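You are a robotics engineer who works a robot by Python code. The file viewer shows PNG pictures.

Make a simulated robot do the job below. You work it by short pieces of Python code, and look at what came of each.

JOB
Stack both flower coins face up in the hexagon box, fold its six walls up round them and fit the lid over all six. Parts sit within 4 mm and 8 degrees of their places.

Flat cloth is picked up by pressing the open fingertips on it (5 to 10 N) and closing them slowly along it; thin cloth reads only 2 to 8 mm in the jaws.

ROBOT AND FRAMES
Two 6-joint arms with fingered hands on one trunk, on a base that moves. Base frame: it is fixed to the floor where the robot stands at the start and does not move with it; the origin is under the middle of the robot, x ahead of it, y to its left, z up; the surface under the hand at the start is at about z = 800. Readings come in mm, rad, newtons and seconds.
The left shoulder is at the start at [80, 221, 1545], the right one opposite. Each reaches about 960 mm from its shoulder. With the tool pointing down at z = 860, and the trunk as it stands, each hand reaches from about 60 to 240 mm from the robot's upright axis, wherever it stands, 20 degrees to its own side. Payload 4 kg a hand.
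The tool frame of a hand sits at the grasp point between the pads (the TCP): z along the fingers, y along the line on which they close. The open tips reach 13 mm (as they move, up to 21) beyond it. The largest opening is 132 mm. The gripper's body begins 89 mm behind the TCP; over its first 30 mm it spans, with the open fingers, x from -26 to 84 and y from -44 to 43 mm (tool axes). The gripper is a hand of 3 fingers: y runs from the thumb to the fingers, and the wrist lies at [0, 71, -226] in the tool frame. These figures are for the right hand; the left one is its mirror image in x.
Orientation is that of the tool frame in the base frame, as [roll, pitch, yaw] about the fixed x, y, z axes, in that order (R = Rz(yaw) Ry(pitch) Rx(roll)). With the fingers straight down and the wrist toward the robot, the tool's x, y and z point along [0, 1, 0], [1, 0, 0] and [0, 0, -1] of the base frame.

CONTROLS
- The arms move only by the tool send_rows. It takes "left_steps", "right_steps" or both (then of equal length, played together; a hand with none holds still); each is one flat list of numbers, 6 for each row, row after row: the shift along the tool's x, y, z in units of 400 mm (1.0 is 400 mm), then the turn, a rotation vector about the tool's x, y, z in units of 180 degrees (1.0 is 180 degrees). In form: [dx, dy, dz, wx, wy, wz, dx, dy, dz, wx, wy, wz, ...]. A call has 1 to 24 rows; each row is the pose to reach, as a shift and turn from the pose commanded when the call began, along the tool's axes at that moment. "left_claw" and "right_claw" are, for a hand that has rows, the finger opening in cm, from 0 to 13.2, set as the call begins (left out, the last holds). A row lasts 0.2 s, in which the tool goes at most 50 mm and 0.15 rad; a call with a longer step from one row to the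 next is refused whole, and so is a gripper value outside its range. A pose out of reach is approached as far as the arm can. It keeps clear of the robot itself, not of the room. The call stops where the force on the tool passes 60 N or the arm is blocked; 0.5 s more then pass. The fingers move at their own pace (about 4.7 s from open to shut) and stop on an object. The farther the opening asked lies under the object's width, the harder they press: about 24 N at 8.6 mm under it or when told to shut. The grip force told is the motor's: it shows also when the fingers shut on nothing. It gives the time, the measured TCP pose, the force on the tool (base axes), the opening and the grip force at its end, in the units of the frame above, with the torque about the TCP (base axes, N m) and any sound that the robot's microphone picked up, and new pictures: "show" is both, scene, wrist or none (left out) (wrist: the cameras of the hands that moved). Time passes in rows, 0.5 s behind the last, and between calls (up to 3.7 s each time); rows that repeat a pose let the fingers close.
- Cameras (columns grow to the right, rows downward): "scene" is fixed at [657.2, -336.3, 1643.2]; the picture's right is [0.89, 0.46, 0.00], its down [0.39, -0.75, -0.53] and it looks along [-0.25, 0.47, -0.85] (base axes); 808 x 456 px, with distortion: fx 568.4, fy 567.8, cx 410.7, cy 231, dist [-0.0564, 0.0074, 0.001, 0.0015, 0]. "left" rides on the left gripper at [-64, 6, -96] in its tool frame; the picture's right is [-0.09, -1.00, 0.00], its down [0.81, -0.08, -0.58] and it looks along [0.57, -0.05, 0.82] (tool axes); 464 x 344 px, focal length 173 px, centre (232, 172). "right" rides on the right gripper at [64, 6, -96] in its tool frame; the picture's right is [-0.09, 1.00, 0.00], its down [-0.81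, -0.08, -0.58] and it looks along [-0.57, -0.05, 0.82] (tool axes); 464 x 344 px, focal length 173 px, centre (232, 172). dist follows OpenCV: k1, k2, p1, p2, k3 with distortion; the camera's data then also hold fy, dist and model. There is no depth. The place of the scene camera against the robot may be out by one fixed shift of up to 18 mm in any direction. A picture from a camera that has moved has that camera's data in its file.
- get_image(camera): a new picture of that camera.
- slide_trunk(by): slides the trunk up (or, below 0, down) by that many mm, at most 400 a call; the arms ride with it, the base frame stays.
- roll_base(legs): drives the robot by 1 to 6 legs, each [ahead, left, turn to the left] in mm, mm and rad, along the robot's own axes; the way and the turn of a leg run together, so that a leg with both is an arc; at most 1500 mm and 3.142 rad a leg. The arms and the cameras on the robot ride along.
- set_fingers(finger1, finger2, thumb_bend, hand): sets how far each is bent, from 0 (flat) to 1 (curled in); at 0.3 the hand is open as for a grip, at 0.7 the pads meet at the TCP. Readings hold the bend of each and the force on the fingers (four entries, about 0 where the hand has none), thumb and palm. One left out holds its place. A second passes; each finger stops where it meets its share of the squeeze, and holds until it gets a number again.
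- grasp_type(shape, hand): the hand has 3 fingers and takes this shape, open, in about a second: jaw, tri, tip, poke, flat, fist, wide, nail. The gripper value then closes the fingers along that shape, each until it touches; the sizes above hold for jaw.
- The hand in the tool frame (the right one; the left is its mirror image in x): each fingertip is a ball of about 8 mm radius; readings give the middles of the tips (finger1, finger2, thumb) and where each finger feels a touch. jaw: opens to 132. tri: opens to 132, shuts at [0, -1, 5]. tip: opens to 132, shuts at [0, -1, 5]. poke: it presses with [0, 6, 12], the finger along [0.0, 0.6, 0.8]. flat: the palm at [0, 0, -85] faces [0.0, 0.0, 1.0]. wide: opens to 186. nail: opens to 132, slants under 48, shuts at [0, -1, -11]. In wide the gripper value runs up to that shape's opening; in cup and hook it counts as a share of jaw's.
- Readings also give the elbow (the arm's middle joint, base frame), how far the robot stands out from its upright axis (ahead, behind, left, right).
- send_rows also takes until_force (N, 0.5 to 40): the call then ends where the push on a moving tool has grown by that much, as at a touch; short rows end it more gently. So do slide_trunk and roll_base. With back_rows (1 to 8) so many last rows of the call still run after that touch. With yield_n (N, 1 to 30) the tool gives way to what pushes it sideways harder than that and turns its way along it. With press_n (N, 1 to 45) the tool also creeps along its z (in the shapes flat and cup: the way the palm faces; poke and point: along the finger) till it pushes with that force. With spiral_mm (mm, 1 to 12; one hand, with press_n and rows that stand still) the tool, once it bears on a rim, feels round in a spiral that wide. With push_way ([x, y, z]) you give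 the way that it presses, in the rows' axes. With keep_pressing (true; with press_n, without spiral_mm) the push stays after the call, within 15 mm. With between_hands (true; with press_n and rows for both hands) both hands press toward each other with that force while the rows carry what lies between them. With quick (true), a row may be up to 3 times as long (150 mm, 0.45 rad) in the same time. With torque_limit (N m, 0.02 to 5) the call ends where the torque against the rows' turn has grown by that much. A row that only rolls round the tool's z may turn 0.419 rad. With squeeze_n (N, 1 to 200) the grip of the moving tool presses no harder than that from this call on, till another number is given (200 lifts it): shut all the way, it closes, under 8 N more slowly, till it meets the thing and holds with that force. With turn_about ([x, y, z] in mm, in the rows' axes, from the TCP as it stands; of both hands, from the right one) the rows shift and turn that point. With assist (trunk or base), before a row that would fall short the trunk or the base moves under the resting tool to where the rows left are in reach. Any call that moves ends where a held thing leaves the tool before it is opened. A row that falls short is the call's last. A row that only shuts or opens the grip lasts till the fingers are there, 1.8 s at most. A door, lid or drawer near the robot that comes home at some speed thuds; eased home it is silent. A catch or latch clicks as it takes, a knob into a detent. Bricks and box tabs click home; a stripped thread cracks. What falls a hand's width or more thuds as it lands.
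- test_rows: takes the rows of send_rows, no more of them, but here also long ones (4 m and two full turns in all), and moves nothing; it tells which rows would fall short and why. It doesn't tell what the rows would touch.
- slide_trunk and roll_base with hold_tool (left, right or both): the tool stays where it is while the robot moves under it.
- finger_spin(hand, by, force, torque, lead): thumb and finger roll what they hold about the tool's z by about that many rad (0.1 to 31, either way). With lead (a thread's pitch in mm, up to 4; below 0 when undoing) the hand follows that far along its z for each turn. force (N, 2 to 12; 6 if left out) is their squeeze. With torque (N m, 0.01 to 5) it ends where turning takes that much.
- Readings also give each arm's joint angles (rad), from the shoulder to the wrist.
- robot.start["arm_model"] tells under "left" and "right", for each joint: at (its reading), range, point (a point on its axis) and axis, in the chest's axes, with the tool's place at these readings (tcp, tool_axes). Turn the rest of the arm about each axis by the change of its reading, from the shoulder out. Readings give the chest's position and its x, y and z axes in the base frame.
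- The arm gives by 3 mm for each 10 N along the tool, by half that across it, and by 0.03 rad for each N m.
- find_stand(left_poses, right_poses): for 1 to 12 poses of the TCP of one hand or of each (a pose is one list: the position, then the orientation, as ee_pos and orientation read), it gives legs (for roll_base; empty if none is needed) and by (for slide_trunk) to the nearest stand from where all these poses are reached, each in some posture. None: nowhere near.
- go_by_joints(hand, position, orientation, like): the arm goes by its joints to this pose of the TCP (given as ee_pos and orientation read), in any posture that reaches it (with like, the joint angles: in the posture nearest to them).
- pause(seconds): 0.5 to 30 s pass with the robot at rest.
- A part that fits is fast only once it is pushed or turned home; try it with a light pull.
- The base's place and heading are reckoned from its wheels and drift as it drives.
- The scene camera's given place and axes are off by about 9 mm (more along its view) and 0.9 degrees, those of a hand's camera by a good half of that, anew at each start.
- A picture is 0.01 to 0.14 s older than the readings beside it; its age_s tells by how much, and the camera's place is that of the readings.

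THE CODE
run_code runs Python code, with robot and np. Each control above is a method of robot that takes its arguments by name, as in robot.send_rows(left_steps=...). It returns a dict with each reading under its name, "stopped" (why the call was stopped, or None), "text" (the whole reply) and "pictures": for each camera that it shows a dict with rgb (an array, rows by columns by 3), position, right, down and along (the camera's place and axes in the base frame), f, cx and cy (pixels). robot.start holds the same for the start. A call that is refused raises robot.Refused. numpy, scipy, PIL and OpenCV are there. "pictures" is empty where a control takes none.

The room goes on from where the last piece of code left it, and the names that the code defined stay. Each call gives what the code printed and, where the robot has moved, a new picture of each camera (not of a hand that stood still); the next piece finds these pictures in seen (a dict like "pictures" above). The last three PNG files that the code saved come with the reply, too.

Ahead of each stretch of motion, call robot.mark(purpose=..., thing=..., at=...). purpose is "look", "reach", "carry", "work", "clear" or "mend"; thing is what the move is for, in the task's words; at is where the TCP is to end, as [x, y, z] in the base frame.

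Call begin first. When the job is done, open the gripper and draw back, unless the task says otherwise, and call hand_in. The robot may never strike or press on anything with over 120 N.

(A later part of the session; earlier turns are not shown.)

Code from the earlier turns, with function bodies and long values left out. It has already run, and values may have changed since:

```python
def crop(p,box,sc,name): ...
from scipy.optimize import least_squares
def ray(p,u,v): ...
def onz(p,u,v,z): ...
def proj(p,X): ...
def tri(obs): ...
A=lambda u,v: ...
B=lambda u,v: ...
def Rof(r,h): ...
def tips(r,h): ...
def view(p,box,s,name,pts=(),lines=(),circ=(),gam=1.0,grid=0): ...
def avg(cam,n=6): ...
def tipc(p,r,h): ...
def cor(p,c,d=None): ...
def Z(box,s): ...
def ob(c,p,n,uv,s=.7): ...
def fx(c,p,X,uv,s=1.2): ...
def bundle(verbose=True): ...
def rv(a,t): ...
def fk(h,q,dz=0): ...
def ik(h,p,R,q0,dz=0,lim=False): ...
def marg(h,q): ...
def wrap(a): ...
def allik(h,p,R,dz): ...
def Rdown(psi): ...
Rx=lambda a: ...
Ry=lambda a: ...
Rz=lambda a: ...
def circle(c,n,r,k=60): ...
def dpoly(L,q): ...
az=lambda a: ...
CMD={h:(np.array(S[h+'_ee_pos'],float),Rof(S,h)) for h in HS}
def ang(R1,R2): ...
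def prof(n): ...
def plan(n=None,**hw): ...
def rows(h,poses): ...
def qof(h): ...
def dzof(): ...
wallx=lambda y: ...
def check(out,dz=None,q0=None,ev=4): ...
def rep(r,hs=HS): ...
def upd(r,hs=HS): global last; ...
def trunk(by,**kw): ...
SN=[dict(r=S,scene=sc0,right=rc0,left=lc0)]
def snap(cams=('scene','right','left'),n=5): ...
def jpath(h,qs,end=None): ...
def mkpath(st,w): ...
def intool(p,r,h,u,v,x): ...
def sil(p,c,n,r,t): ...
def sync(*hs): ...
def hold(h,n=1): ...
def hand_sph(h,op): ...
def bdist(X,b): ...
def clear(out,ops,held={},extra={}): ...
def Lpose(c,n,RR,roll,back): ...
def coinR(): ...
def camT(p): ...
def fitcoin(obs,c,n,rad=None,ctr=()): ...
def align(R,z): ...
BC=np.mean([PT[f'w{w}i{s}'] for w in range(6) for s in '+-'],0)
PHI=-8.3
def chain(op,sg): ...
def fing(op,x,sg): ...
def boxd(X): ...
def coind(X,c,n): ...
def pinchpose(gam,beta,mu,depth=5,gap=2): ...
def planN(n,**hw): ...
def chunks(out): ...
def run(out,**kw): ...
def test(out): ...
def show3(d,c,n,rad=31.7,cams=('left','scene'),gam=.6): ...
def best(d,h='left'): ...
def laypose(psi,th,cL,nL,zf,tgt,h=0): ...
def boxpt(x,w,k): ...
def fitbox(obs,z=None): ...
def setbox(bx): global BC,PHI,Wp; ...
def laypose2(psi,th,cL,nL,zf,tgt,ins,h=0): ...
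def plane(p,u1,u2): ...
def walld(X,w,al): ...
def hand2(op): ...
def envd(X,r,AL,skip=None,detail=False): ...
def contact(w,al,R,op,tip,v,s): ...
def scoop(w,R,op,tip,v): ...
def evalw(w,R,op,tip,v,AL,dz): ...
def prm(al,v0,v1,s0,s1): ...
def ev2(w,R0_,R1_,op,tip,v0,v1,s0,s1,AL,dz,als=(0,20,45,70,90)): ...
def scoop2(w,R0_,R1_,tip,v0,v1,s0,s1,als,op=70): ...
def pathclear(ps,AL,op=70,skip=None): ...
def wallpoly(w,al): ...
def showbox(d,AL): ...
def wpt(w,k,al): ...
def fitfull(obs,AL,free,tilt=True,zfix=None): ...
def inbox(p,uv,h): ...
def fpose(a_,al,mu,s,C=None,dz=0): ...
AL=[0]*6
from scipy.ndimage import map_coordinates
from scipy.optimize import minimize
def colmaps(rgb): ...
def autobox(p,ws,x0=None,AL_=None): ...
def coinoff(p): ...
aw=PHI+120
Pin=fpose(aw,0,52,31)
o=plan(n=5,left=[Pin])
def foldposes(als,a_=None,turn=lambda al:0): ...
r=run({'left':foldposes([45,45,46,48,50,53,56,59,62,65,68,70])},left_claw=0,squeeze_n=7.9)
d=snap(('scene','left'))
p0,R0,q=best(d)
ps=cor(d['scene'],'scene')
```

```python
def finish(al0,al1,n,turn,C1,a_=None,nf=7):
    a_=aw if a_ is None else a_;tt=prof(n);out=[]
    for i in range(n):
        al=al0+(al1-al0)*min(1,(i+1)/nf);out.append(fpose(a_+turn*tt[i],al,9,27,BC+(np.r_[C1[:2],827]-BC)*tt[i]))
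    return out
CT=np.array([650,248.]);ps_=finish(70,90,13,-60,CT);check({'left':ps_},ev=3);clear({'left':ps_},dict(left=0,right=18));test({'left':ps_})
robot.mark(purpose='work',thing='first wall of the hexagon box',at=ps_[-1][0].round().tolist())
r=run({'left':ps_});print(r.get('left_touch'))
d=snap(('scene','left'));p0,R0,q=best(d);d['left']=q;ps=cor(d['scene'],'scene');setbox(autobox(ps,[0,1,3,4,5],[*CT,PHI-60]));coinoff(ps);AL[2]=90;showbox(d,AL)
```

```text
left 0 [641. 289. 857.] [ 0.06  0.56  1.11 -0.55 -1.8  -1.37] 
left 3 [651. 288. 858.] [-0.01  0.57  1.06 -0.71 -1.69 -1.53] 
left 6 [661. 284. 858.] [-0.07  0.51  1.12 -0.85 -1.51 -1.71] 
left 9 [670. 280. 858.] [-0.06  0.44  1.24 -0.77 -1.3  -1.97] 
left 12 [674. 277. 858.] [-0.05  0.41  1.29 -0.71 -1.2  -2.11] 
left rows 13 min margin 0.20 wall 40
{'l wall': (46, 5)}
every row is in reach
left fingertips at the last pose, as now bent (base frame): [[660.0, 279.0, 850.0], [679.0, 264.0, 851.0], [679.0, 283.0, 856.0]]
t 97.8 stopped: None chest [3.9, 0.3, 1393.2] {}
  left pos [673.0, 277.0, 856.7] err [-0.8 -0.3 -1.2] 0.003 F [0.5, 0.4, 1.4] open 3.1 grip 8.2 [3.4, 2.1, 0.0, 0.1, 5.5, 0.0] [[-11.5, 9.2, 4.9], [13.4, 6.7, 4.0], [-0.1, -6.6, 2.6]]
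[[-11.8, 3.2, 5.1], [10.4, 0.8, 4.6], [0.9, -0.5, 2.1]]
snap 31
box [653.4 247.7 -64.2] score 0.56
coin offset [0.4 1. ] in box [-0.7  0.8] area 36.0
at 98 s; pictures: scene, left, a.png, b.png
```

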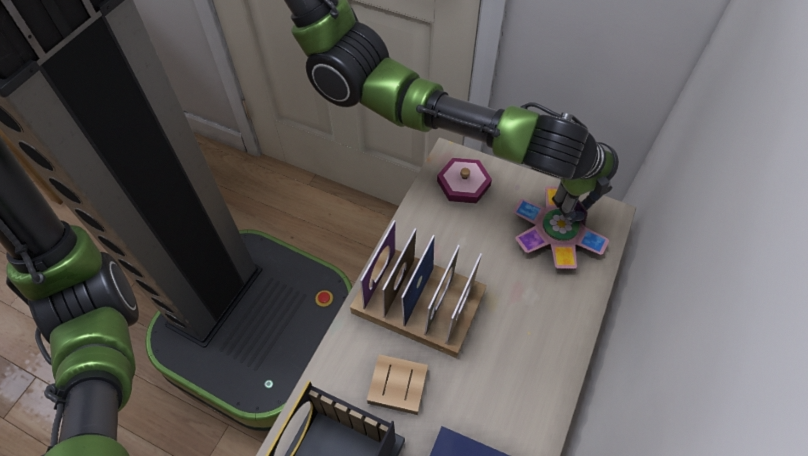

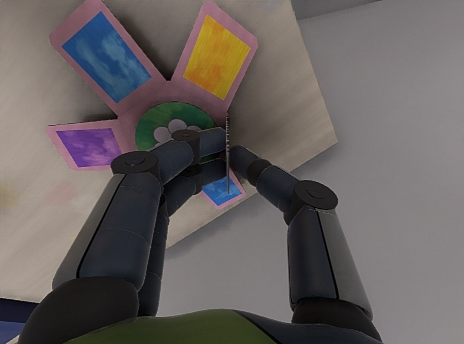

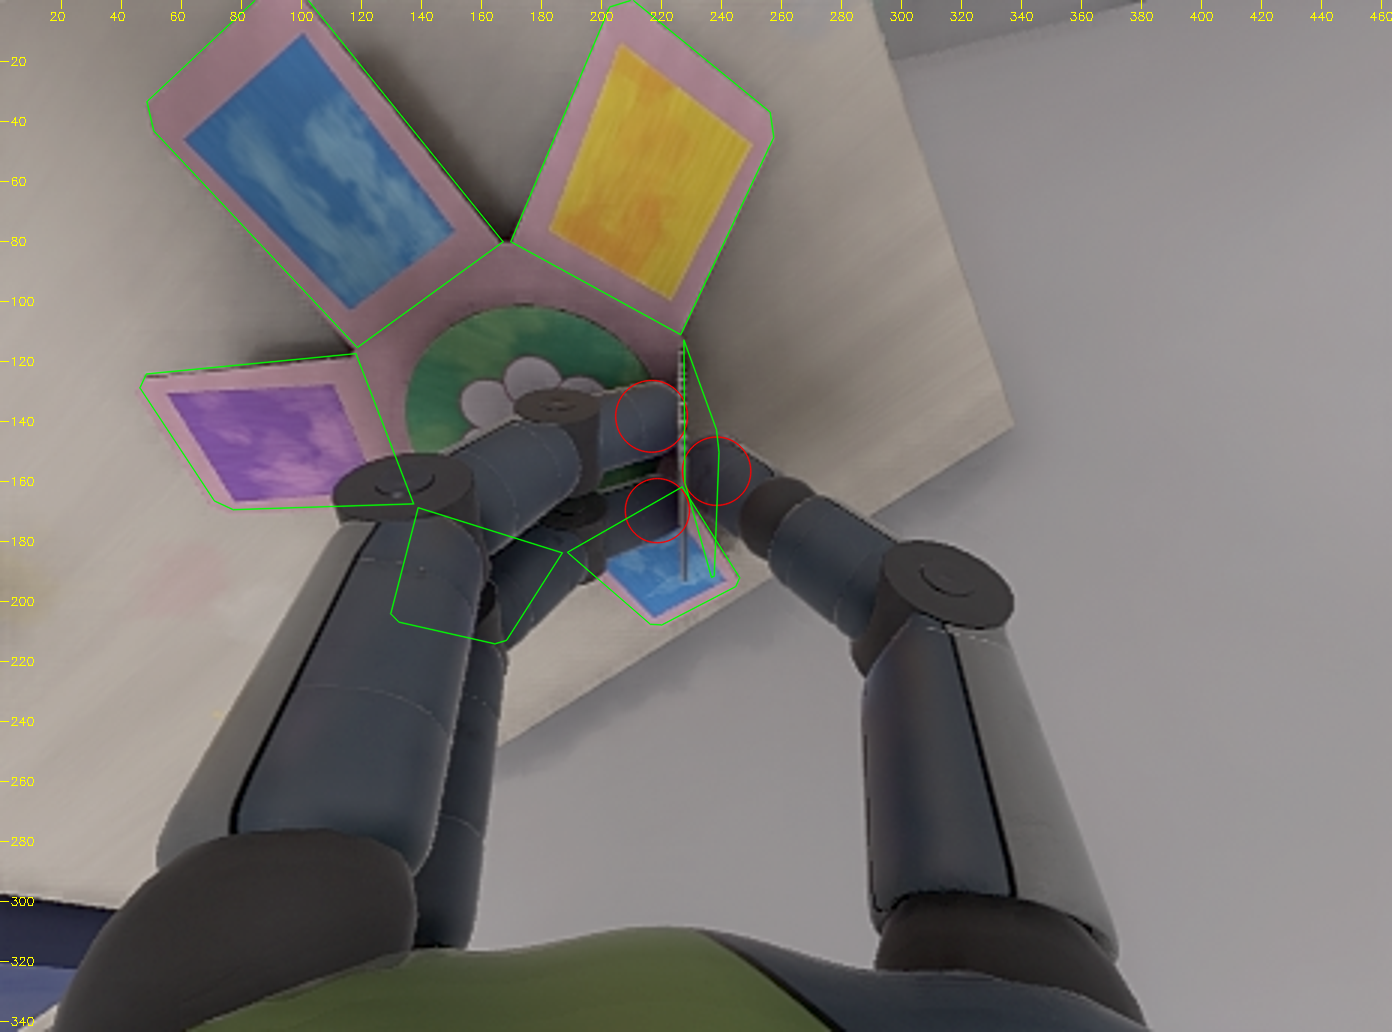

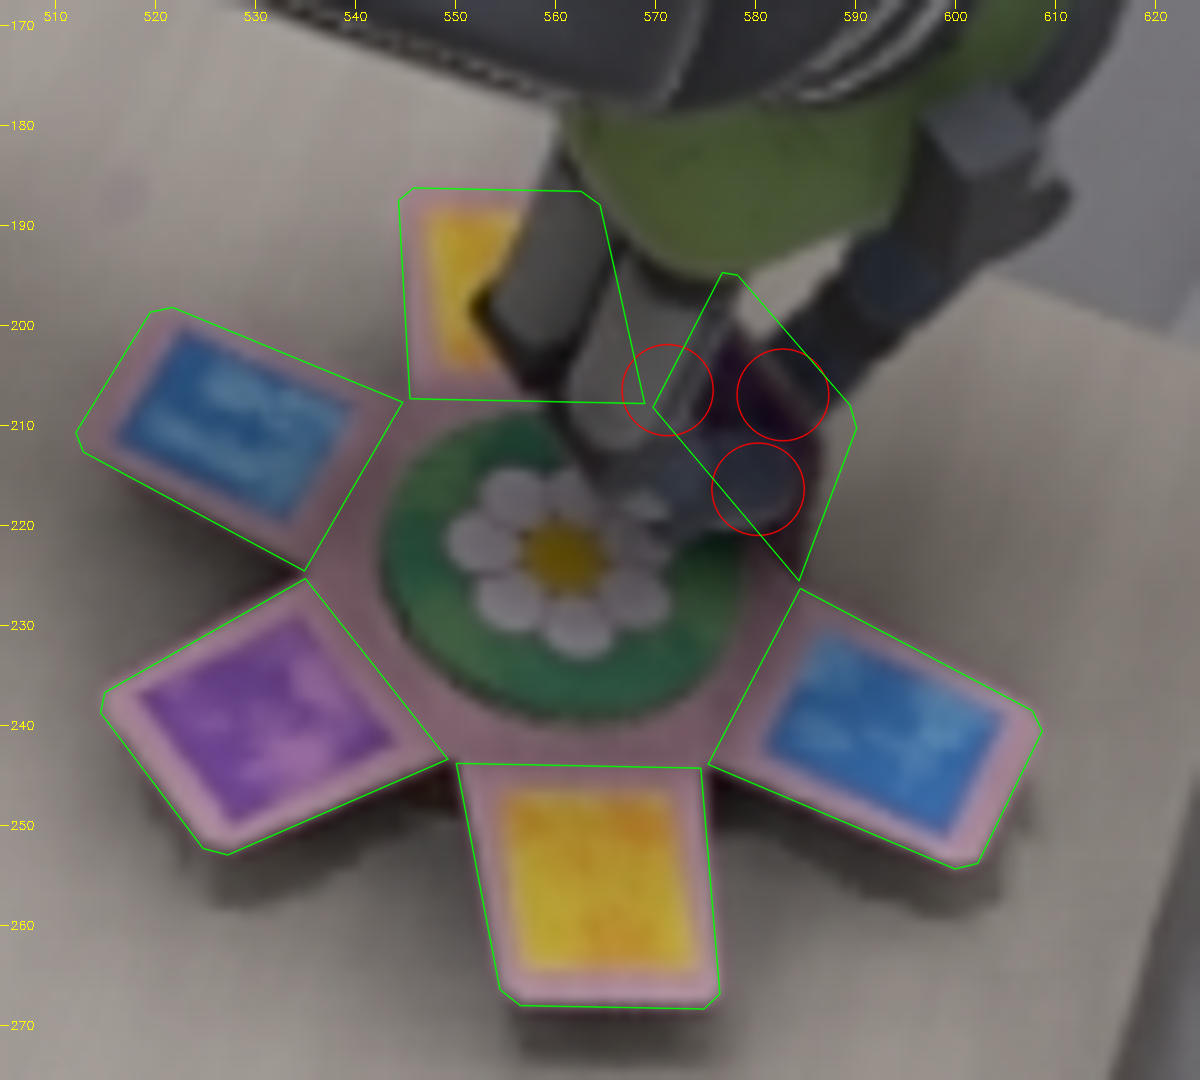

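```python
robot.mark(purpose='clear',thing='first wall of the hexagon box',at=CMD['left'][0].round().tolist())
r=run(hold('left',1),left_claw=1.9)
d=snap(('scene','left'));p0,R0,q=best(d);d['left']=q;ps=cor(d['scene'],'scene');setbox(autobox(ps,[0,1,3,4,5]));coinoff(ps)
def zoomwall(d,w,als,name='a.png'):
    p=cor(d['left'],'left');view(p,(170,95,290,210),9,name,lines=[proj(p,wallpoly(w,al)) for al in als],gam=.5,grid=10)
zoomwall(d,2,[90]);zoomwall(SN[-2],2,[90],'b.png')
```

```text
t 99.0 stopped: None chest [4.3, 0.3, 1393.2] {}
  left pos [673.9, 277.4, 855.7] err [ 0.1  0.1 -2.2] 0.003 F [0.6, -0.9, 0.6] open 17.9 grip 0.2 [0.1, 0.0, 0.0, 0.1, 0.0, 0.0] [[-12.2, 16.8, 5.2], [12.5, 16.0, 5.4], [-0.8, -16.8, 4.0]]
snap 32
box [644.9 236.4 -65.2] score 0.55
coin offset [0.4 1.6] in box [-1.3  1. ] area 37.0
at 99 s; pictures: scene, left, a.png, b.png
```

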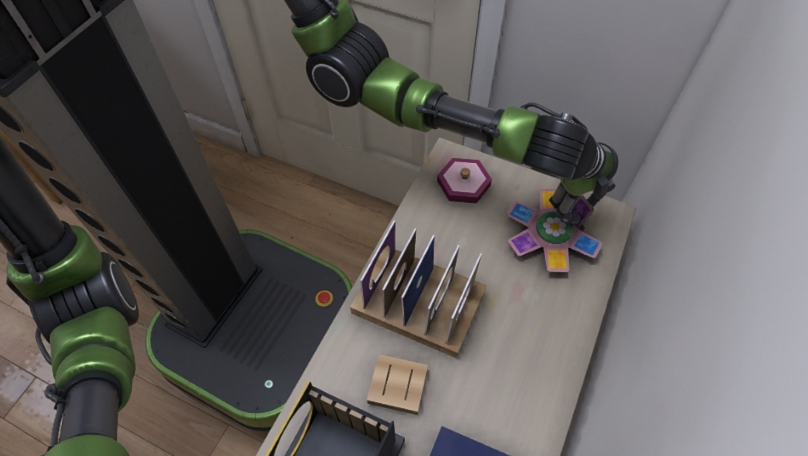

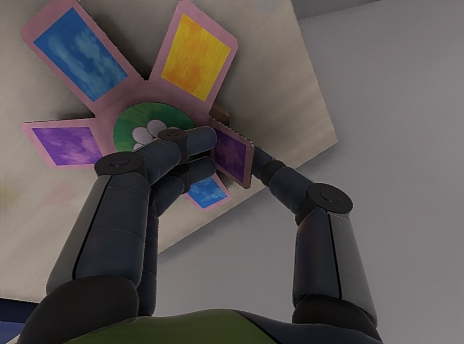

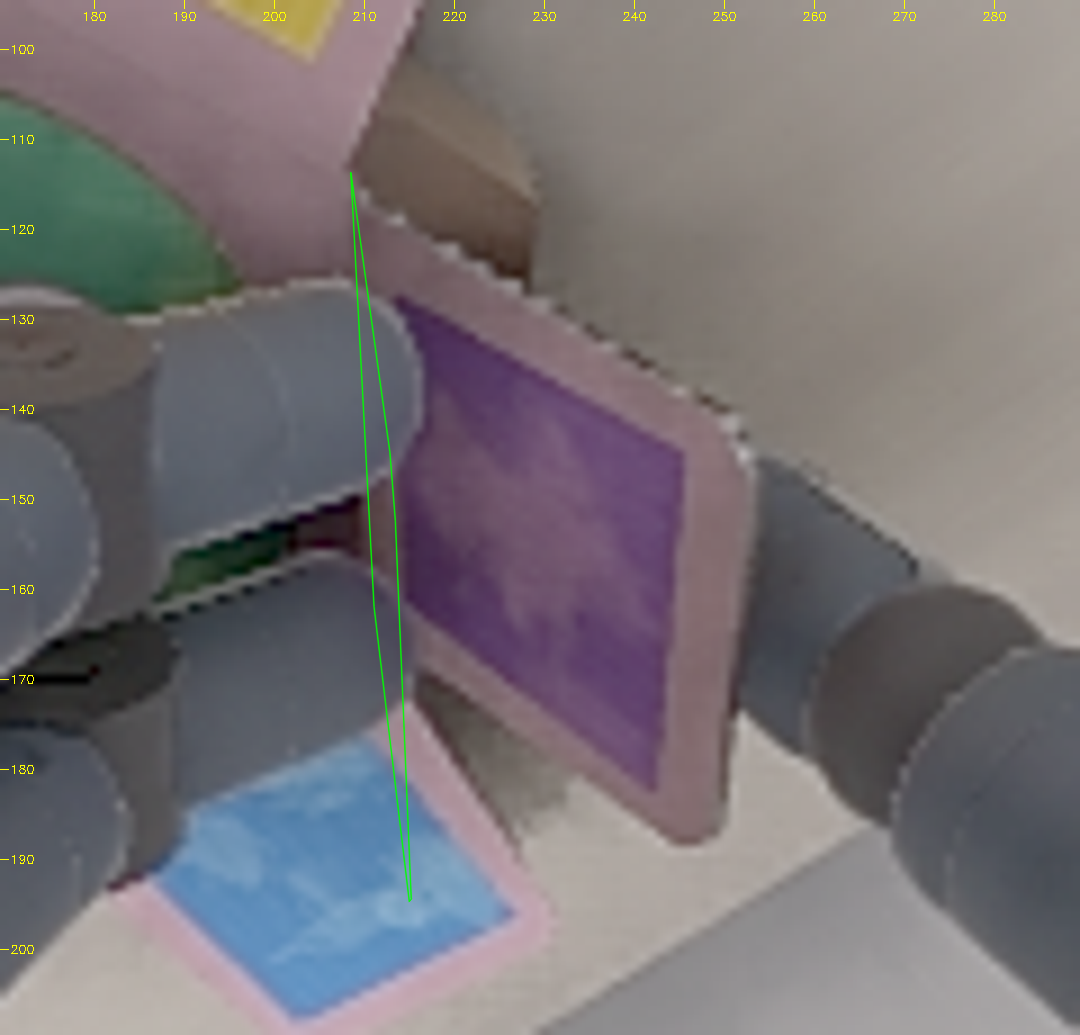

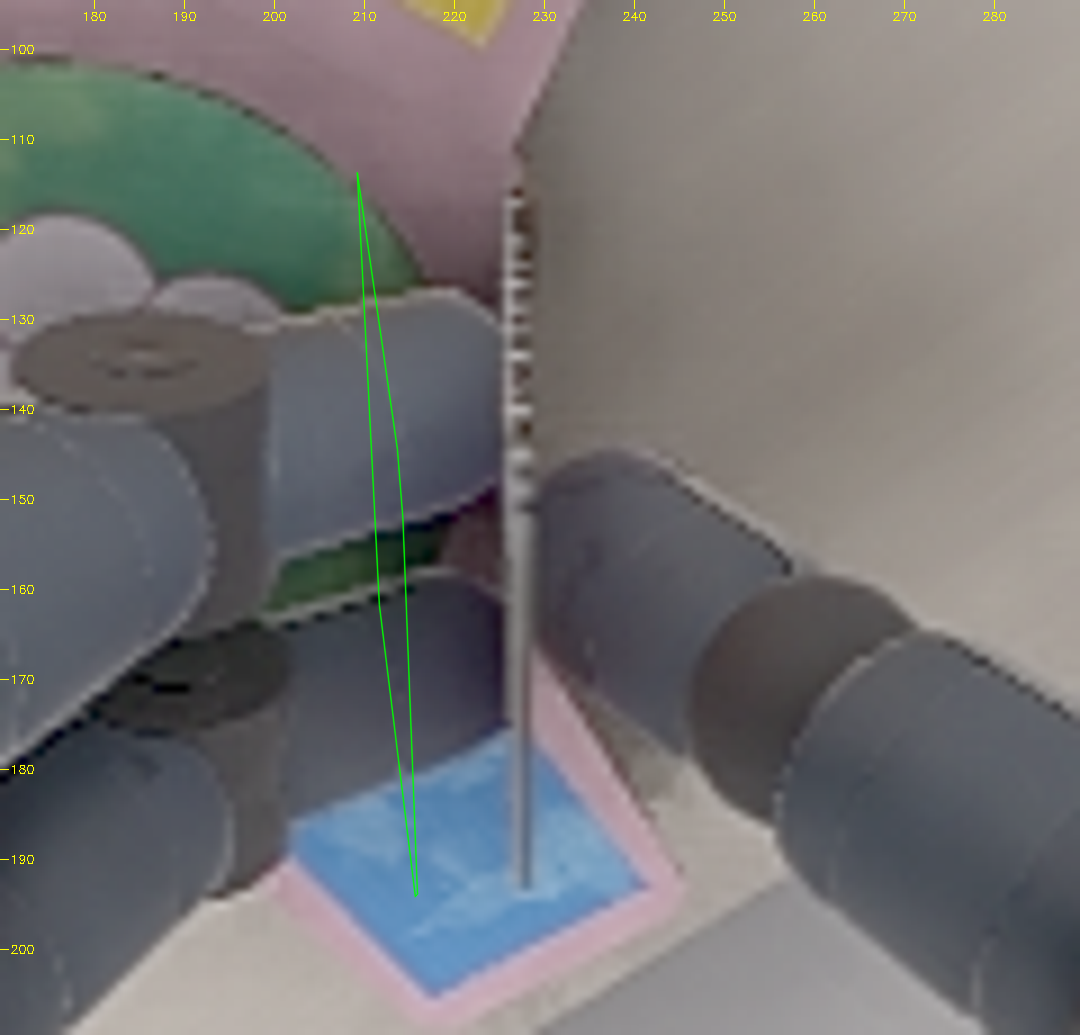

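```python
def wallang(d,w,obs):
    p=cor(d['left'],'left');s=least_squares(lambda x:np.concatenate([proj(p,np.r_[BC[:2],827]+Rz(PHI)@wpt(w,k,x[0]))[0]-uv for k,uv in obs]),[60.]);print('wall',w,'angle',s.x.round(1),s.fun.round(1));return s.x[0]
z9=Z((170,95),9);wallang(d,2,[('o+',z9(686,455)),('o-',z9(657,795))])
robot.mark(purpose='mend',thing='first wall of the hexagon box',at=CMD['left'][0].round().tolist())
r=run(hold('left',1),left_claw=5.0);print(r.get('heard'))
d=snap(('scene','left'));p0,R0,q=best(d);d['left']=q;ps=cor(d['scene'],'scene');setbox(autobox(ps,[0,1,3,4,5]));coinoff(ps);zoomwall(d,2,[55])
```

```text
wall 2 angle [61.5] [-0.9 -2.6 -0.7 -1.7]
t 99.8 stopped: None chest [4.4, 0.3, 1393.2] {}
  left pos [674.1, 277.4, 855.8] err [ 0.3  0.1 -2.1] 0.003 F [-0.5, 0.0, -0.9] open 49.3 grip 0.1 [0.0, 0.0, 0.0, 0.0, 0.0, 0.1] [[-11.7, 33.5, 5.5], [12.3, 32.7, 5.7], [-0.4, -33.8, 3.4]]
None
snap 33
box [645.1 236.4 -65.6] score 0.56
coin offset [0.4 1.5] in box [-1.2  1. ] area 37.0
at 100 s; pictures: scene, left, a.png
```

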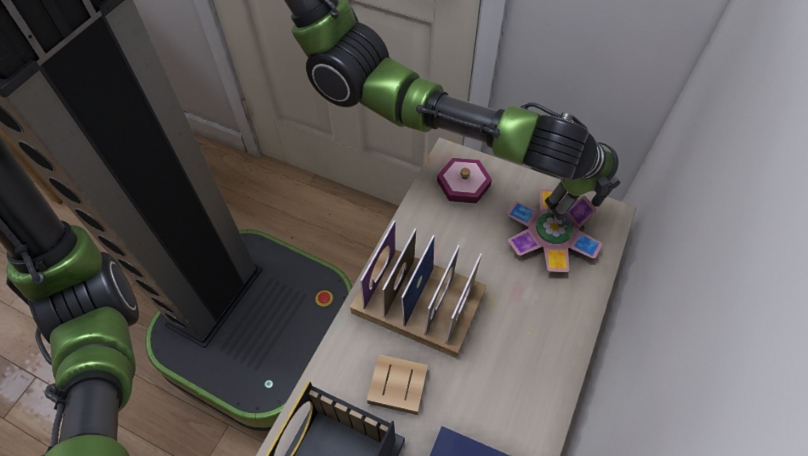

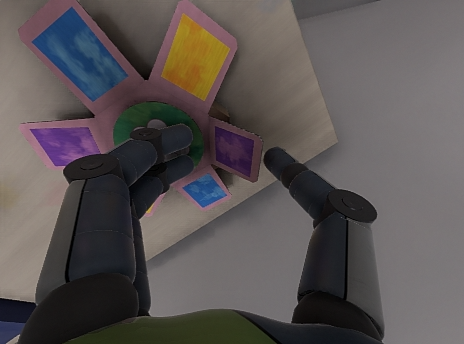

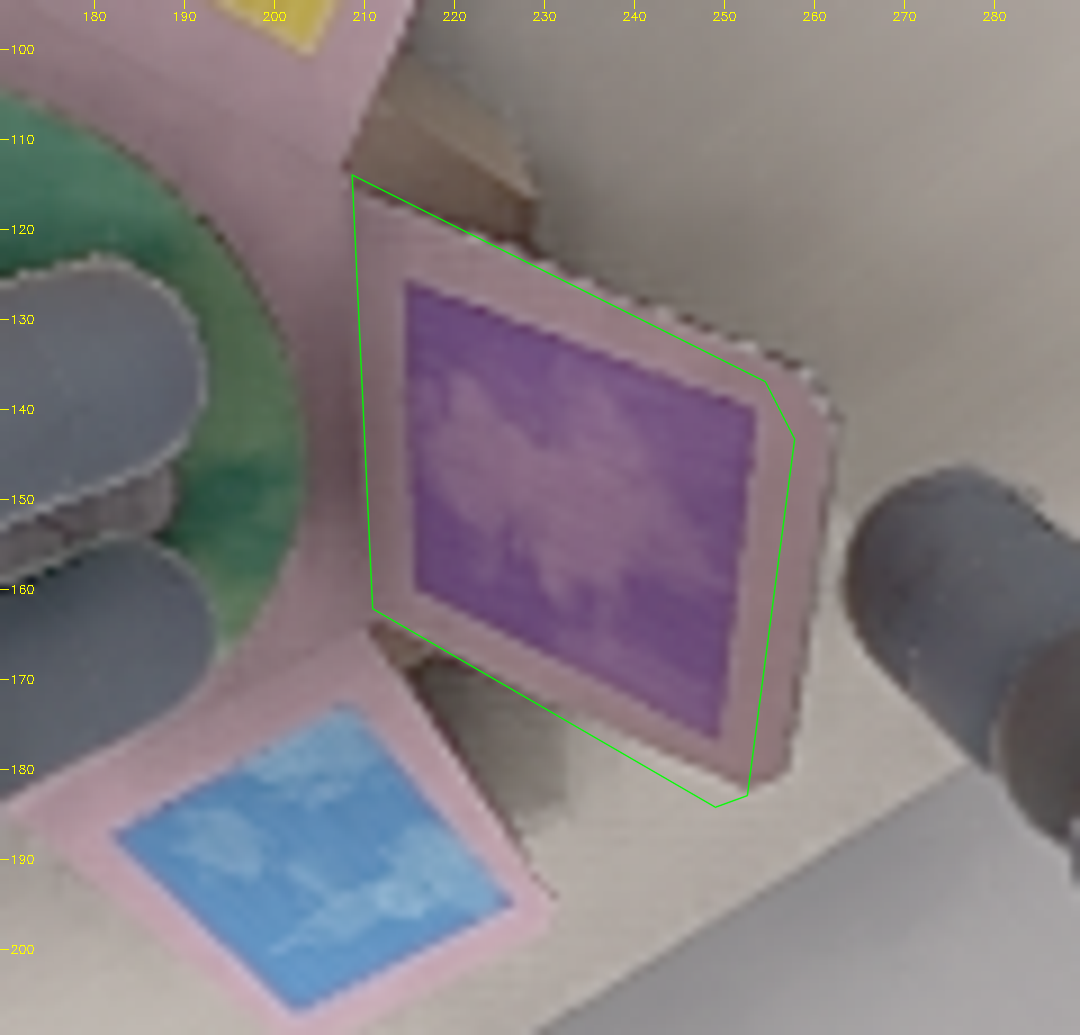

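```python
wallang(d,2,[('o+',z9(757,407)),('o-',z9(720,743))])
r=robot.pause(seconds=3);last=r
d2=snap(('left',));d2['left']=best(d2)[2];zoomwall(d2,2,[55]);print(np.abs(d2['left']['rgb'].astype(int)-d['left']['rgb'])[110:190,200:270].max())
```

```text
wall 2 angle [50.4] [-0.1 -0.5 -0.3 -0.1]
snap 34
25
at 103 s; pictures: scene, a.png
```

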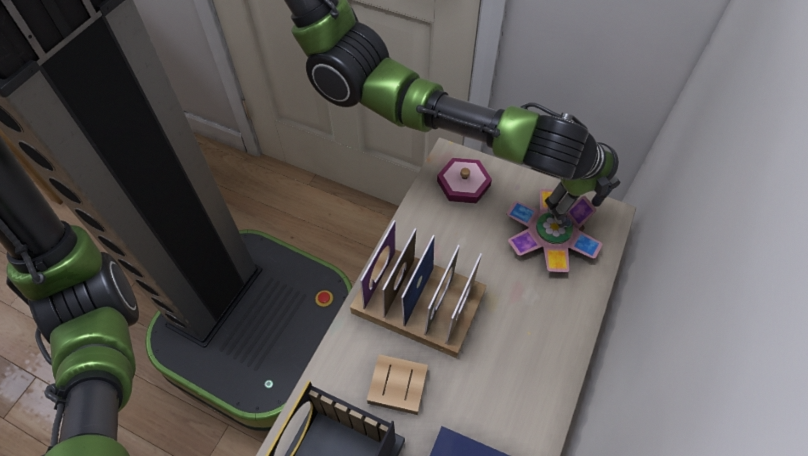

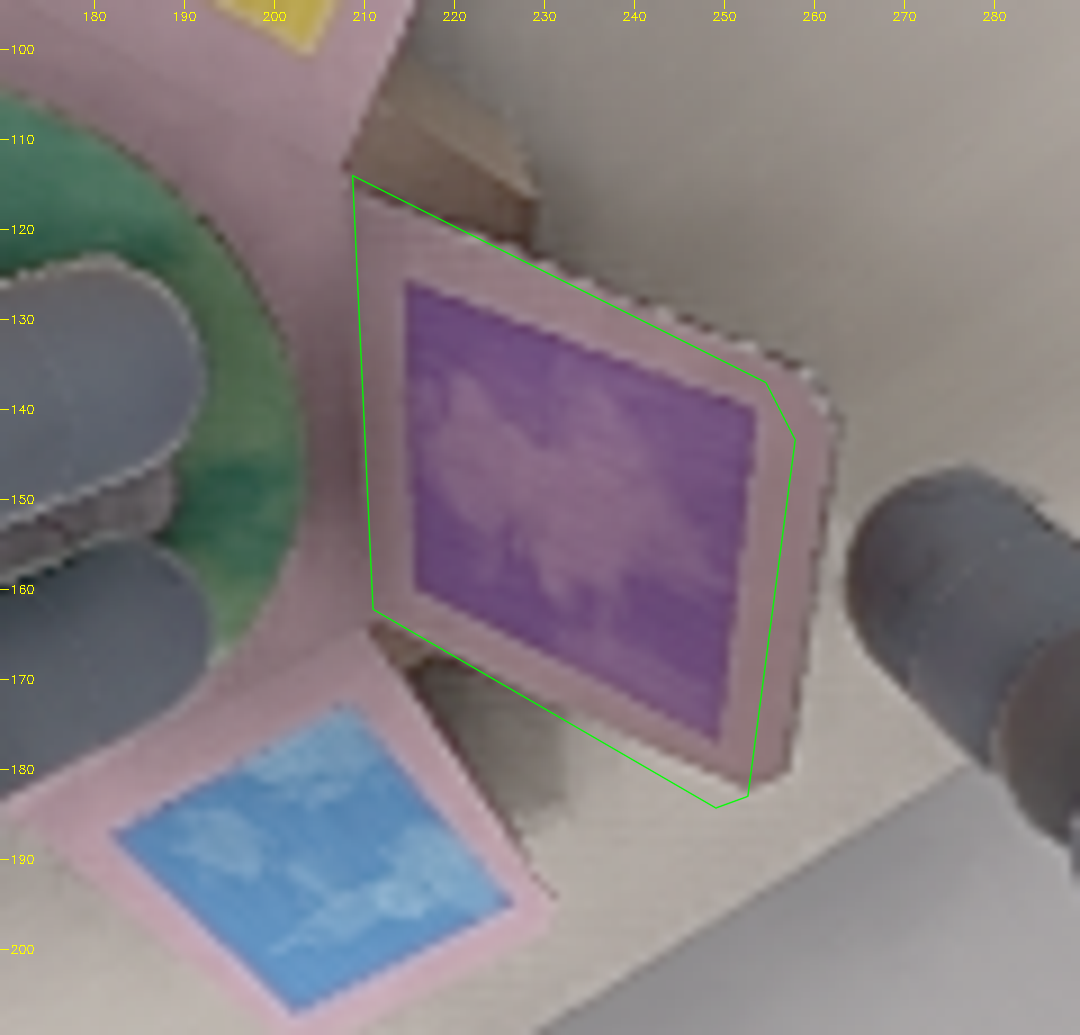

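```python
AL[2]=50.4;aw=PHI+120;CMD['left']=(p0+[0,0,.7],R0)
G2=fpose(aw,50.4,33,37);o=plan(n=8,left=[G2]);pathclear(o['left'],AL,lambda i:50);pathclear([G2],AL,20);clear(o,dict(left=50,right=18))
def over(als,a_,turn=0,C1=None,mu=lambda al:np.interp(al,[50,75,100,140],[33,8,3,3]),s=lambda al:np.interp(al,[50,75],[37,36.5])):
    n=len(als);tt=prof(n);C1=BC if C1 is None else C1
    return [fpose(a_+turn*tt[i],al,mu(al),s(al),BC+(np.r_[C1[:2],827]-BC)*tt[i]) for i,al in enumerate(als)]
ps_=over(50.4+(130-50.4)*prof(18),aw,-18,[652,250]);check({'left':ps_},ev=3);clear({'left':ps_},dict(left=0,right=18));pathclear(over([100,110,120,130,135,140],aw),AL,0,2);pathclear(over([130],aw),AL,0,2)
```

```text
{'base': (2.9, 0), 'w2': (7.9, 0)}
{'w2': (6.9, 0)}
{'l wall': (25, 7)}
left 0 [681. 287. 860.] [ 0.05  0.57  1.1  -0.45 -1.31 -2.21] 
left 3 [681. 282. 864.] [ 0.05  0.56  1.13 -0.44 -1.31 -2.26] 
left 6 [678. 275. 867.] [ 0.02  0.51  1.21 -0.47 -1.28 -2.29] 
left 9 [674. 268. 867.] [-0.05  0.38  1.36 -0.65 -1.16 -2.23] 
left 12 [668. 262. 865.] [-0.13  0.25  1.44 -0.93 -0.99 -2.06] 
left 15 [663. 258. 859.] [-0.19  0.14  1.42 -1.33 -0.86 -1.73] 
left 17 [662. 257. 858.] [-0.2   0.13  1.41 -1.44 -0.84 -1.63] 
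left rows 18 min margin 0.70 wall 32
{'l plates': (12, 17), 'l wall': (24, 0)}
{'base': (-4.4, 5), 'plates': (-58.1, 5), 'w5': (5.3, 5), 'w0': (9.0, 5), 'w4': (9.0, 5)}
{'base': (4.9, 0), 'plates': (-15.3, 0)}
at 103 s; pictures: none, as the robot has not moved
```

```python
robot.mark(purpose='reach',thing='first wall of the hexagon box',at=G2[0].round().tolist())
r=run(o,left_claw=1.6)
ps_=[G2]*3+over(50.4+(130-50.4)*prof(20),aw,-24,[652,250]);clear({'left':ps_},dict(left=0,right=18))
robot.mark(purpose='work',thing='first wall of the hexagon box',at=ps_[-1][0].round().tolist())
r=run({'left':ps_},left_claw=0,squeeze_n=7.9,until_force=8);print(r.get('left_touch'))
d=snap(('scene','left'));p0,R0,q=best(d);d['left']=q;ps=cor(d['scene'],'scene');setbox(autobox(ps,[0,1,3,4,5],[652,250,PHI-22]));AL[2]=130;showbox(d,AL)
```

```text
t 104.9 stopped: None chest [4.3, 0.6, 1394.0] {}
  left pos [682.4, 287.3, 859.4] err [ 0.9 -0.  -0.1] 0.006 F [0.4, -0.2, 0.2] open 14.7 grip 0.0 [0.1, 0.0, 0.0, 0.1, 0.1, 0.0] [[-11.9, 16.0, 4.7], [11.5, 16.0, 5.3], [0.2, -16.0, 4.4]]
{'l plates': (26, 22), 'l wall': (24, 3)}
t 110.9 stopped: None chest [3.9, -1.0, 1394.9] {}
  left pos [662.5, 256.2, 856.8] err [ 0.2  0.2 -0.9] 0.006 F [0.0, -0.4, 0.9] open 0.7 grip 8.1 [2.6, 2.7, 0.0, 0.0, 5.1, 0.1] [[-11.9, 8.0, 4.7], [12.4, 7.0, 4.7], [-0.5, -8.7, 3.1]]
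[[-12.1, 1.5, 4.9], [11.3, 1.4, 5.0], [0.3, -1.0, 2.9]]
snap 35
box [651.7 248.5 -87.2] score 0.43
at 111 s; pictures: scene, left, a.png, b.png
```

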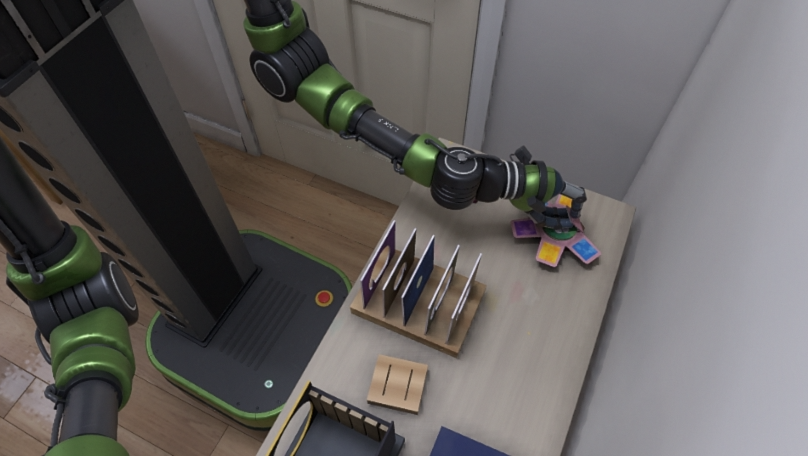

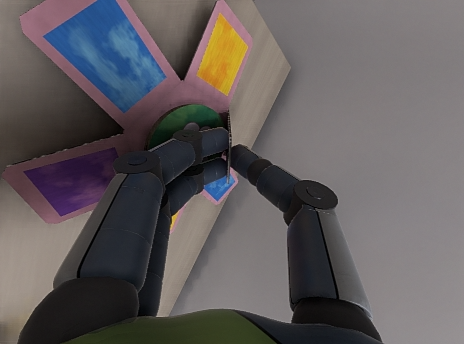

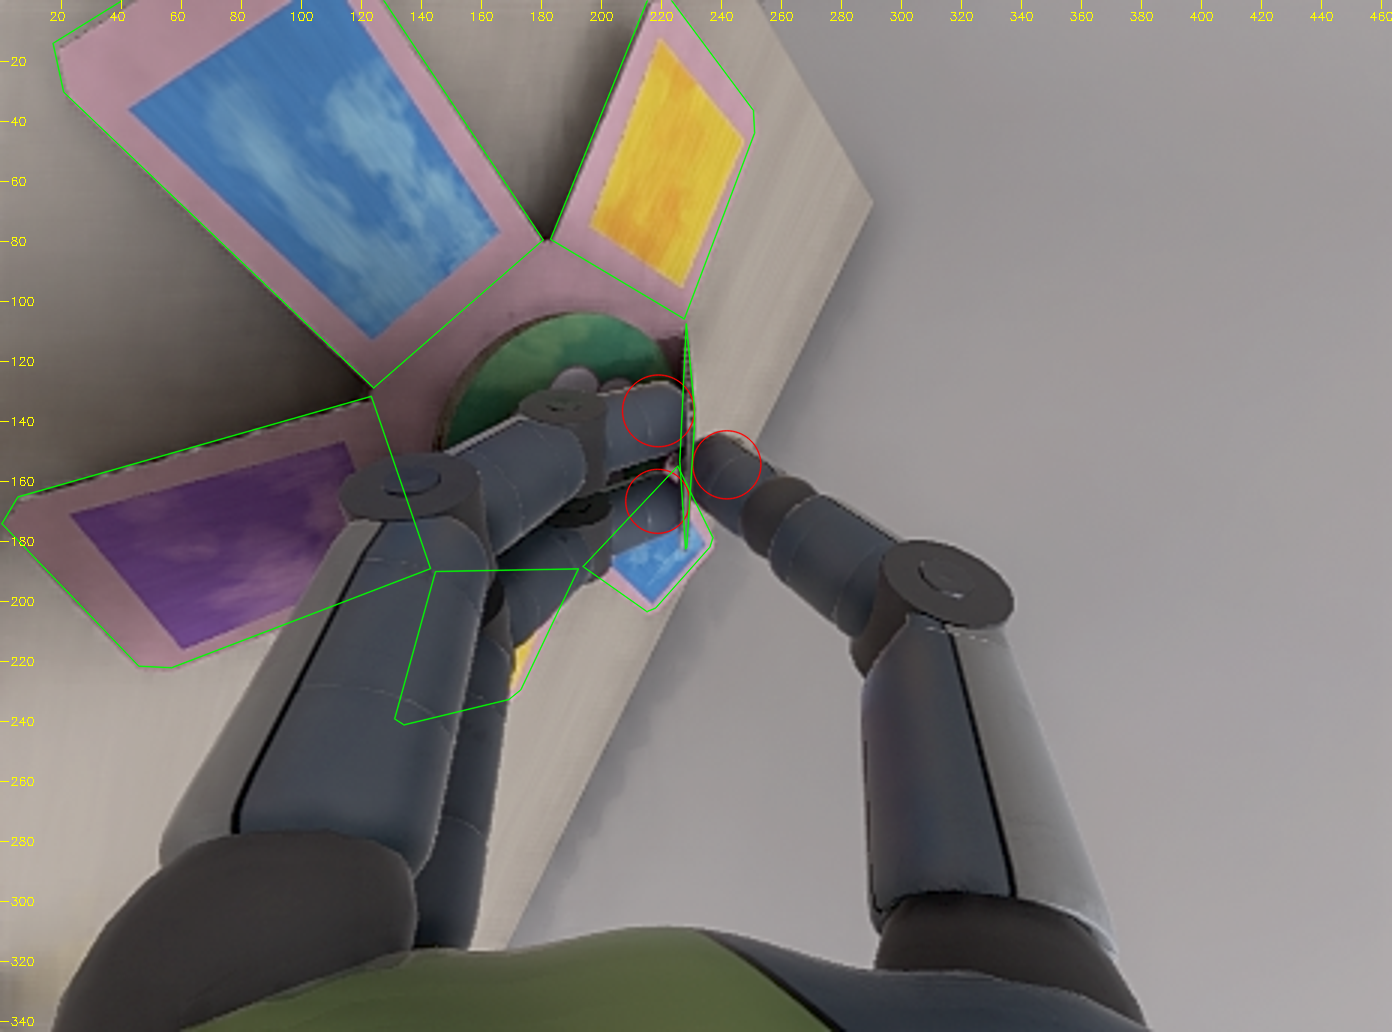

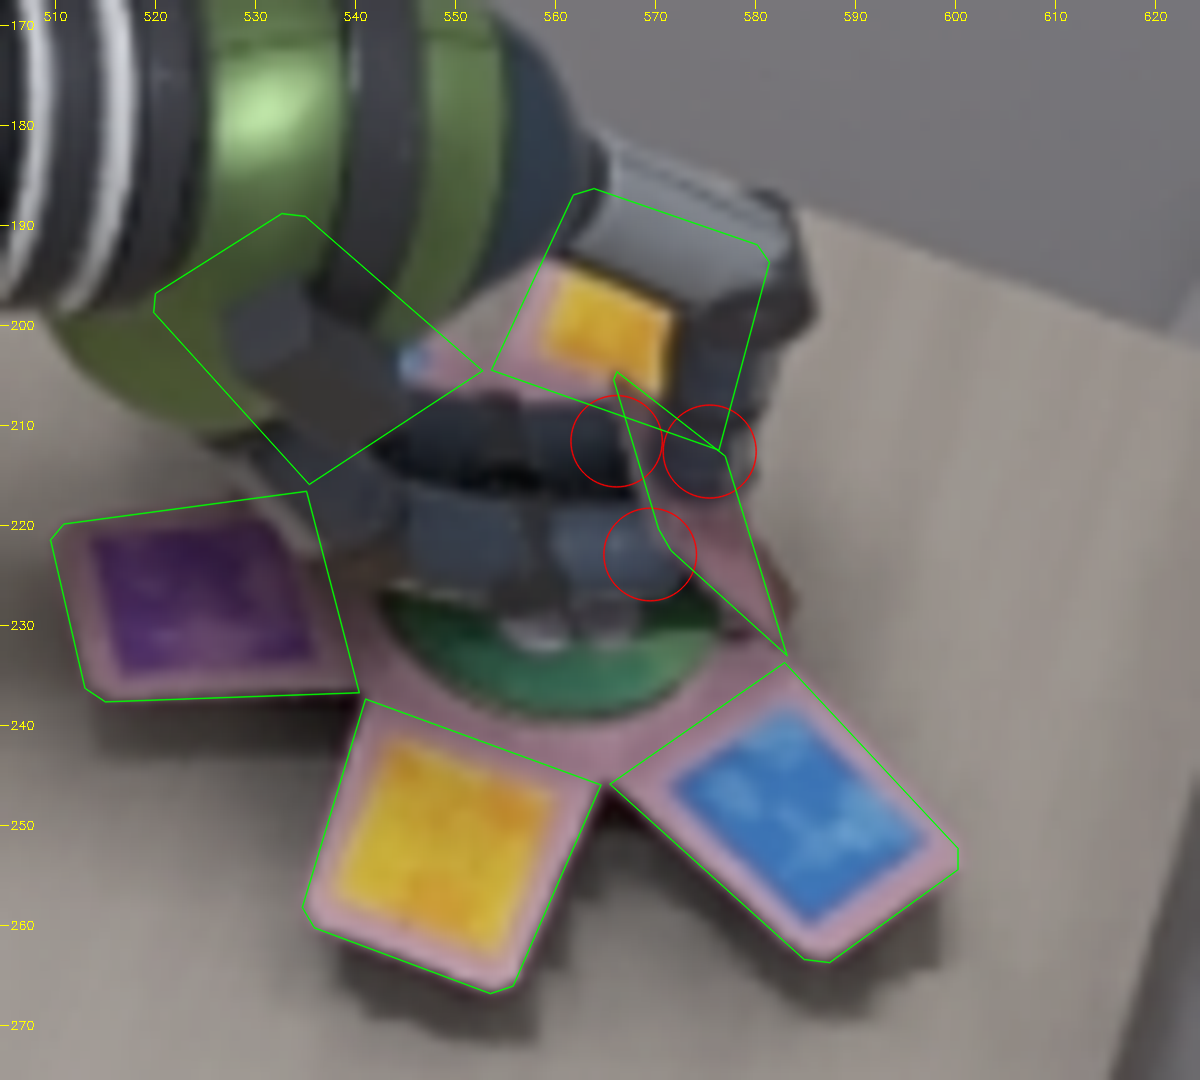

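```python
aw=PHI+120;aH=np.degrees(np.arctan2(*(-CMD['left'][1][:2,1])[::-1]))
Cc=np.array([652,250,827.]);print(aw,aH)
ps_=[fpose(aH,al,np.interp(al,[86,130],[-3,3]),36.5,Cc) for al in 130-44*prof(9)]
r=run({'left':ps_});print(r.get('left_touch'))
robot.mark(purpose='clear',thing='first wall of the hexagon box',at=CMD['left'][0].round().tolist())
r=run(hold('left',1),left_claw=1.9)
d=snap(('scene','left'));p0,R0,q=best(d);d['left']=q;ps=cor(d['scene'],'scene');setbox(autobox(ps,[0,1,3,4,5]));coinoff(ps);AL[2]=90;showbox(d,AL);zoomwall(d,2,[90],'c.png')
```

```text
32.826767538674886 30.439879345157173
t 113.1 stopped: None chest [3.5, -0.2, 1393.9] {}
  left pos [687.2, 271.9, 867.2] err [-0.7  0.8 -0.2] 0.007 F [-0.1, -0.1, 0.6] open 0.6 grip 7.4 [3.0, 3.1, 0.0, 0.0, 6.3, 0.0] [[-12.2, 7.5, 5.7], [11.8, 6.3, 5.2], [0.0, -7.0, 2.7]]
[[-12.4, 1.0, 4.9], [11.1, -0.8, 5.2], [-0.1, -0.9, 3.0]]
t 114.3 stopped: None chest [3.4, -0.2, 1393.9] {}
  left pos [687.2, 272.0, 867.1] err [-0.7  0.9 -0.3] 0.007 F [-0.8, -0.8, -0.2] open 18.2 grip 0.0 [0.0, 0.1, 0.0, 0.0, 0.0, 0.0] [[-11.7, 17.3, 4.9], [12.4, 17.2, 5.3], [0.3, -18.0, 3.7]]
snap 36
box [651.4 247.8 -87.9] score 0.54
coin offset [ 0.4 -0.5] in box [0.5 0.4] area 36.0
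at 114 s; pictures: scene, left, a.png, b.png, c.png
```

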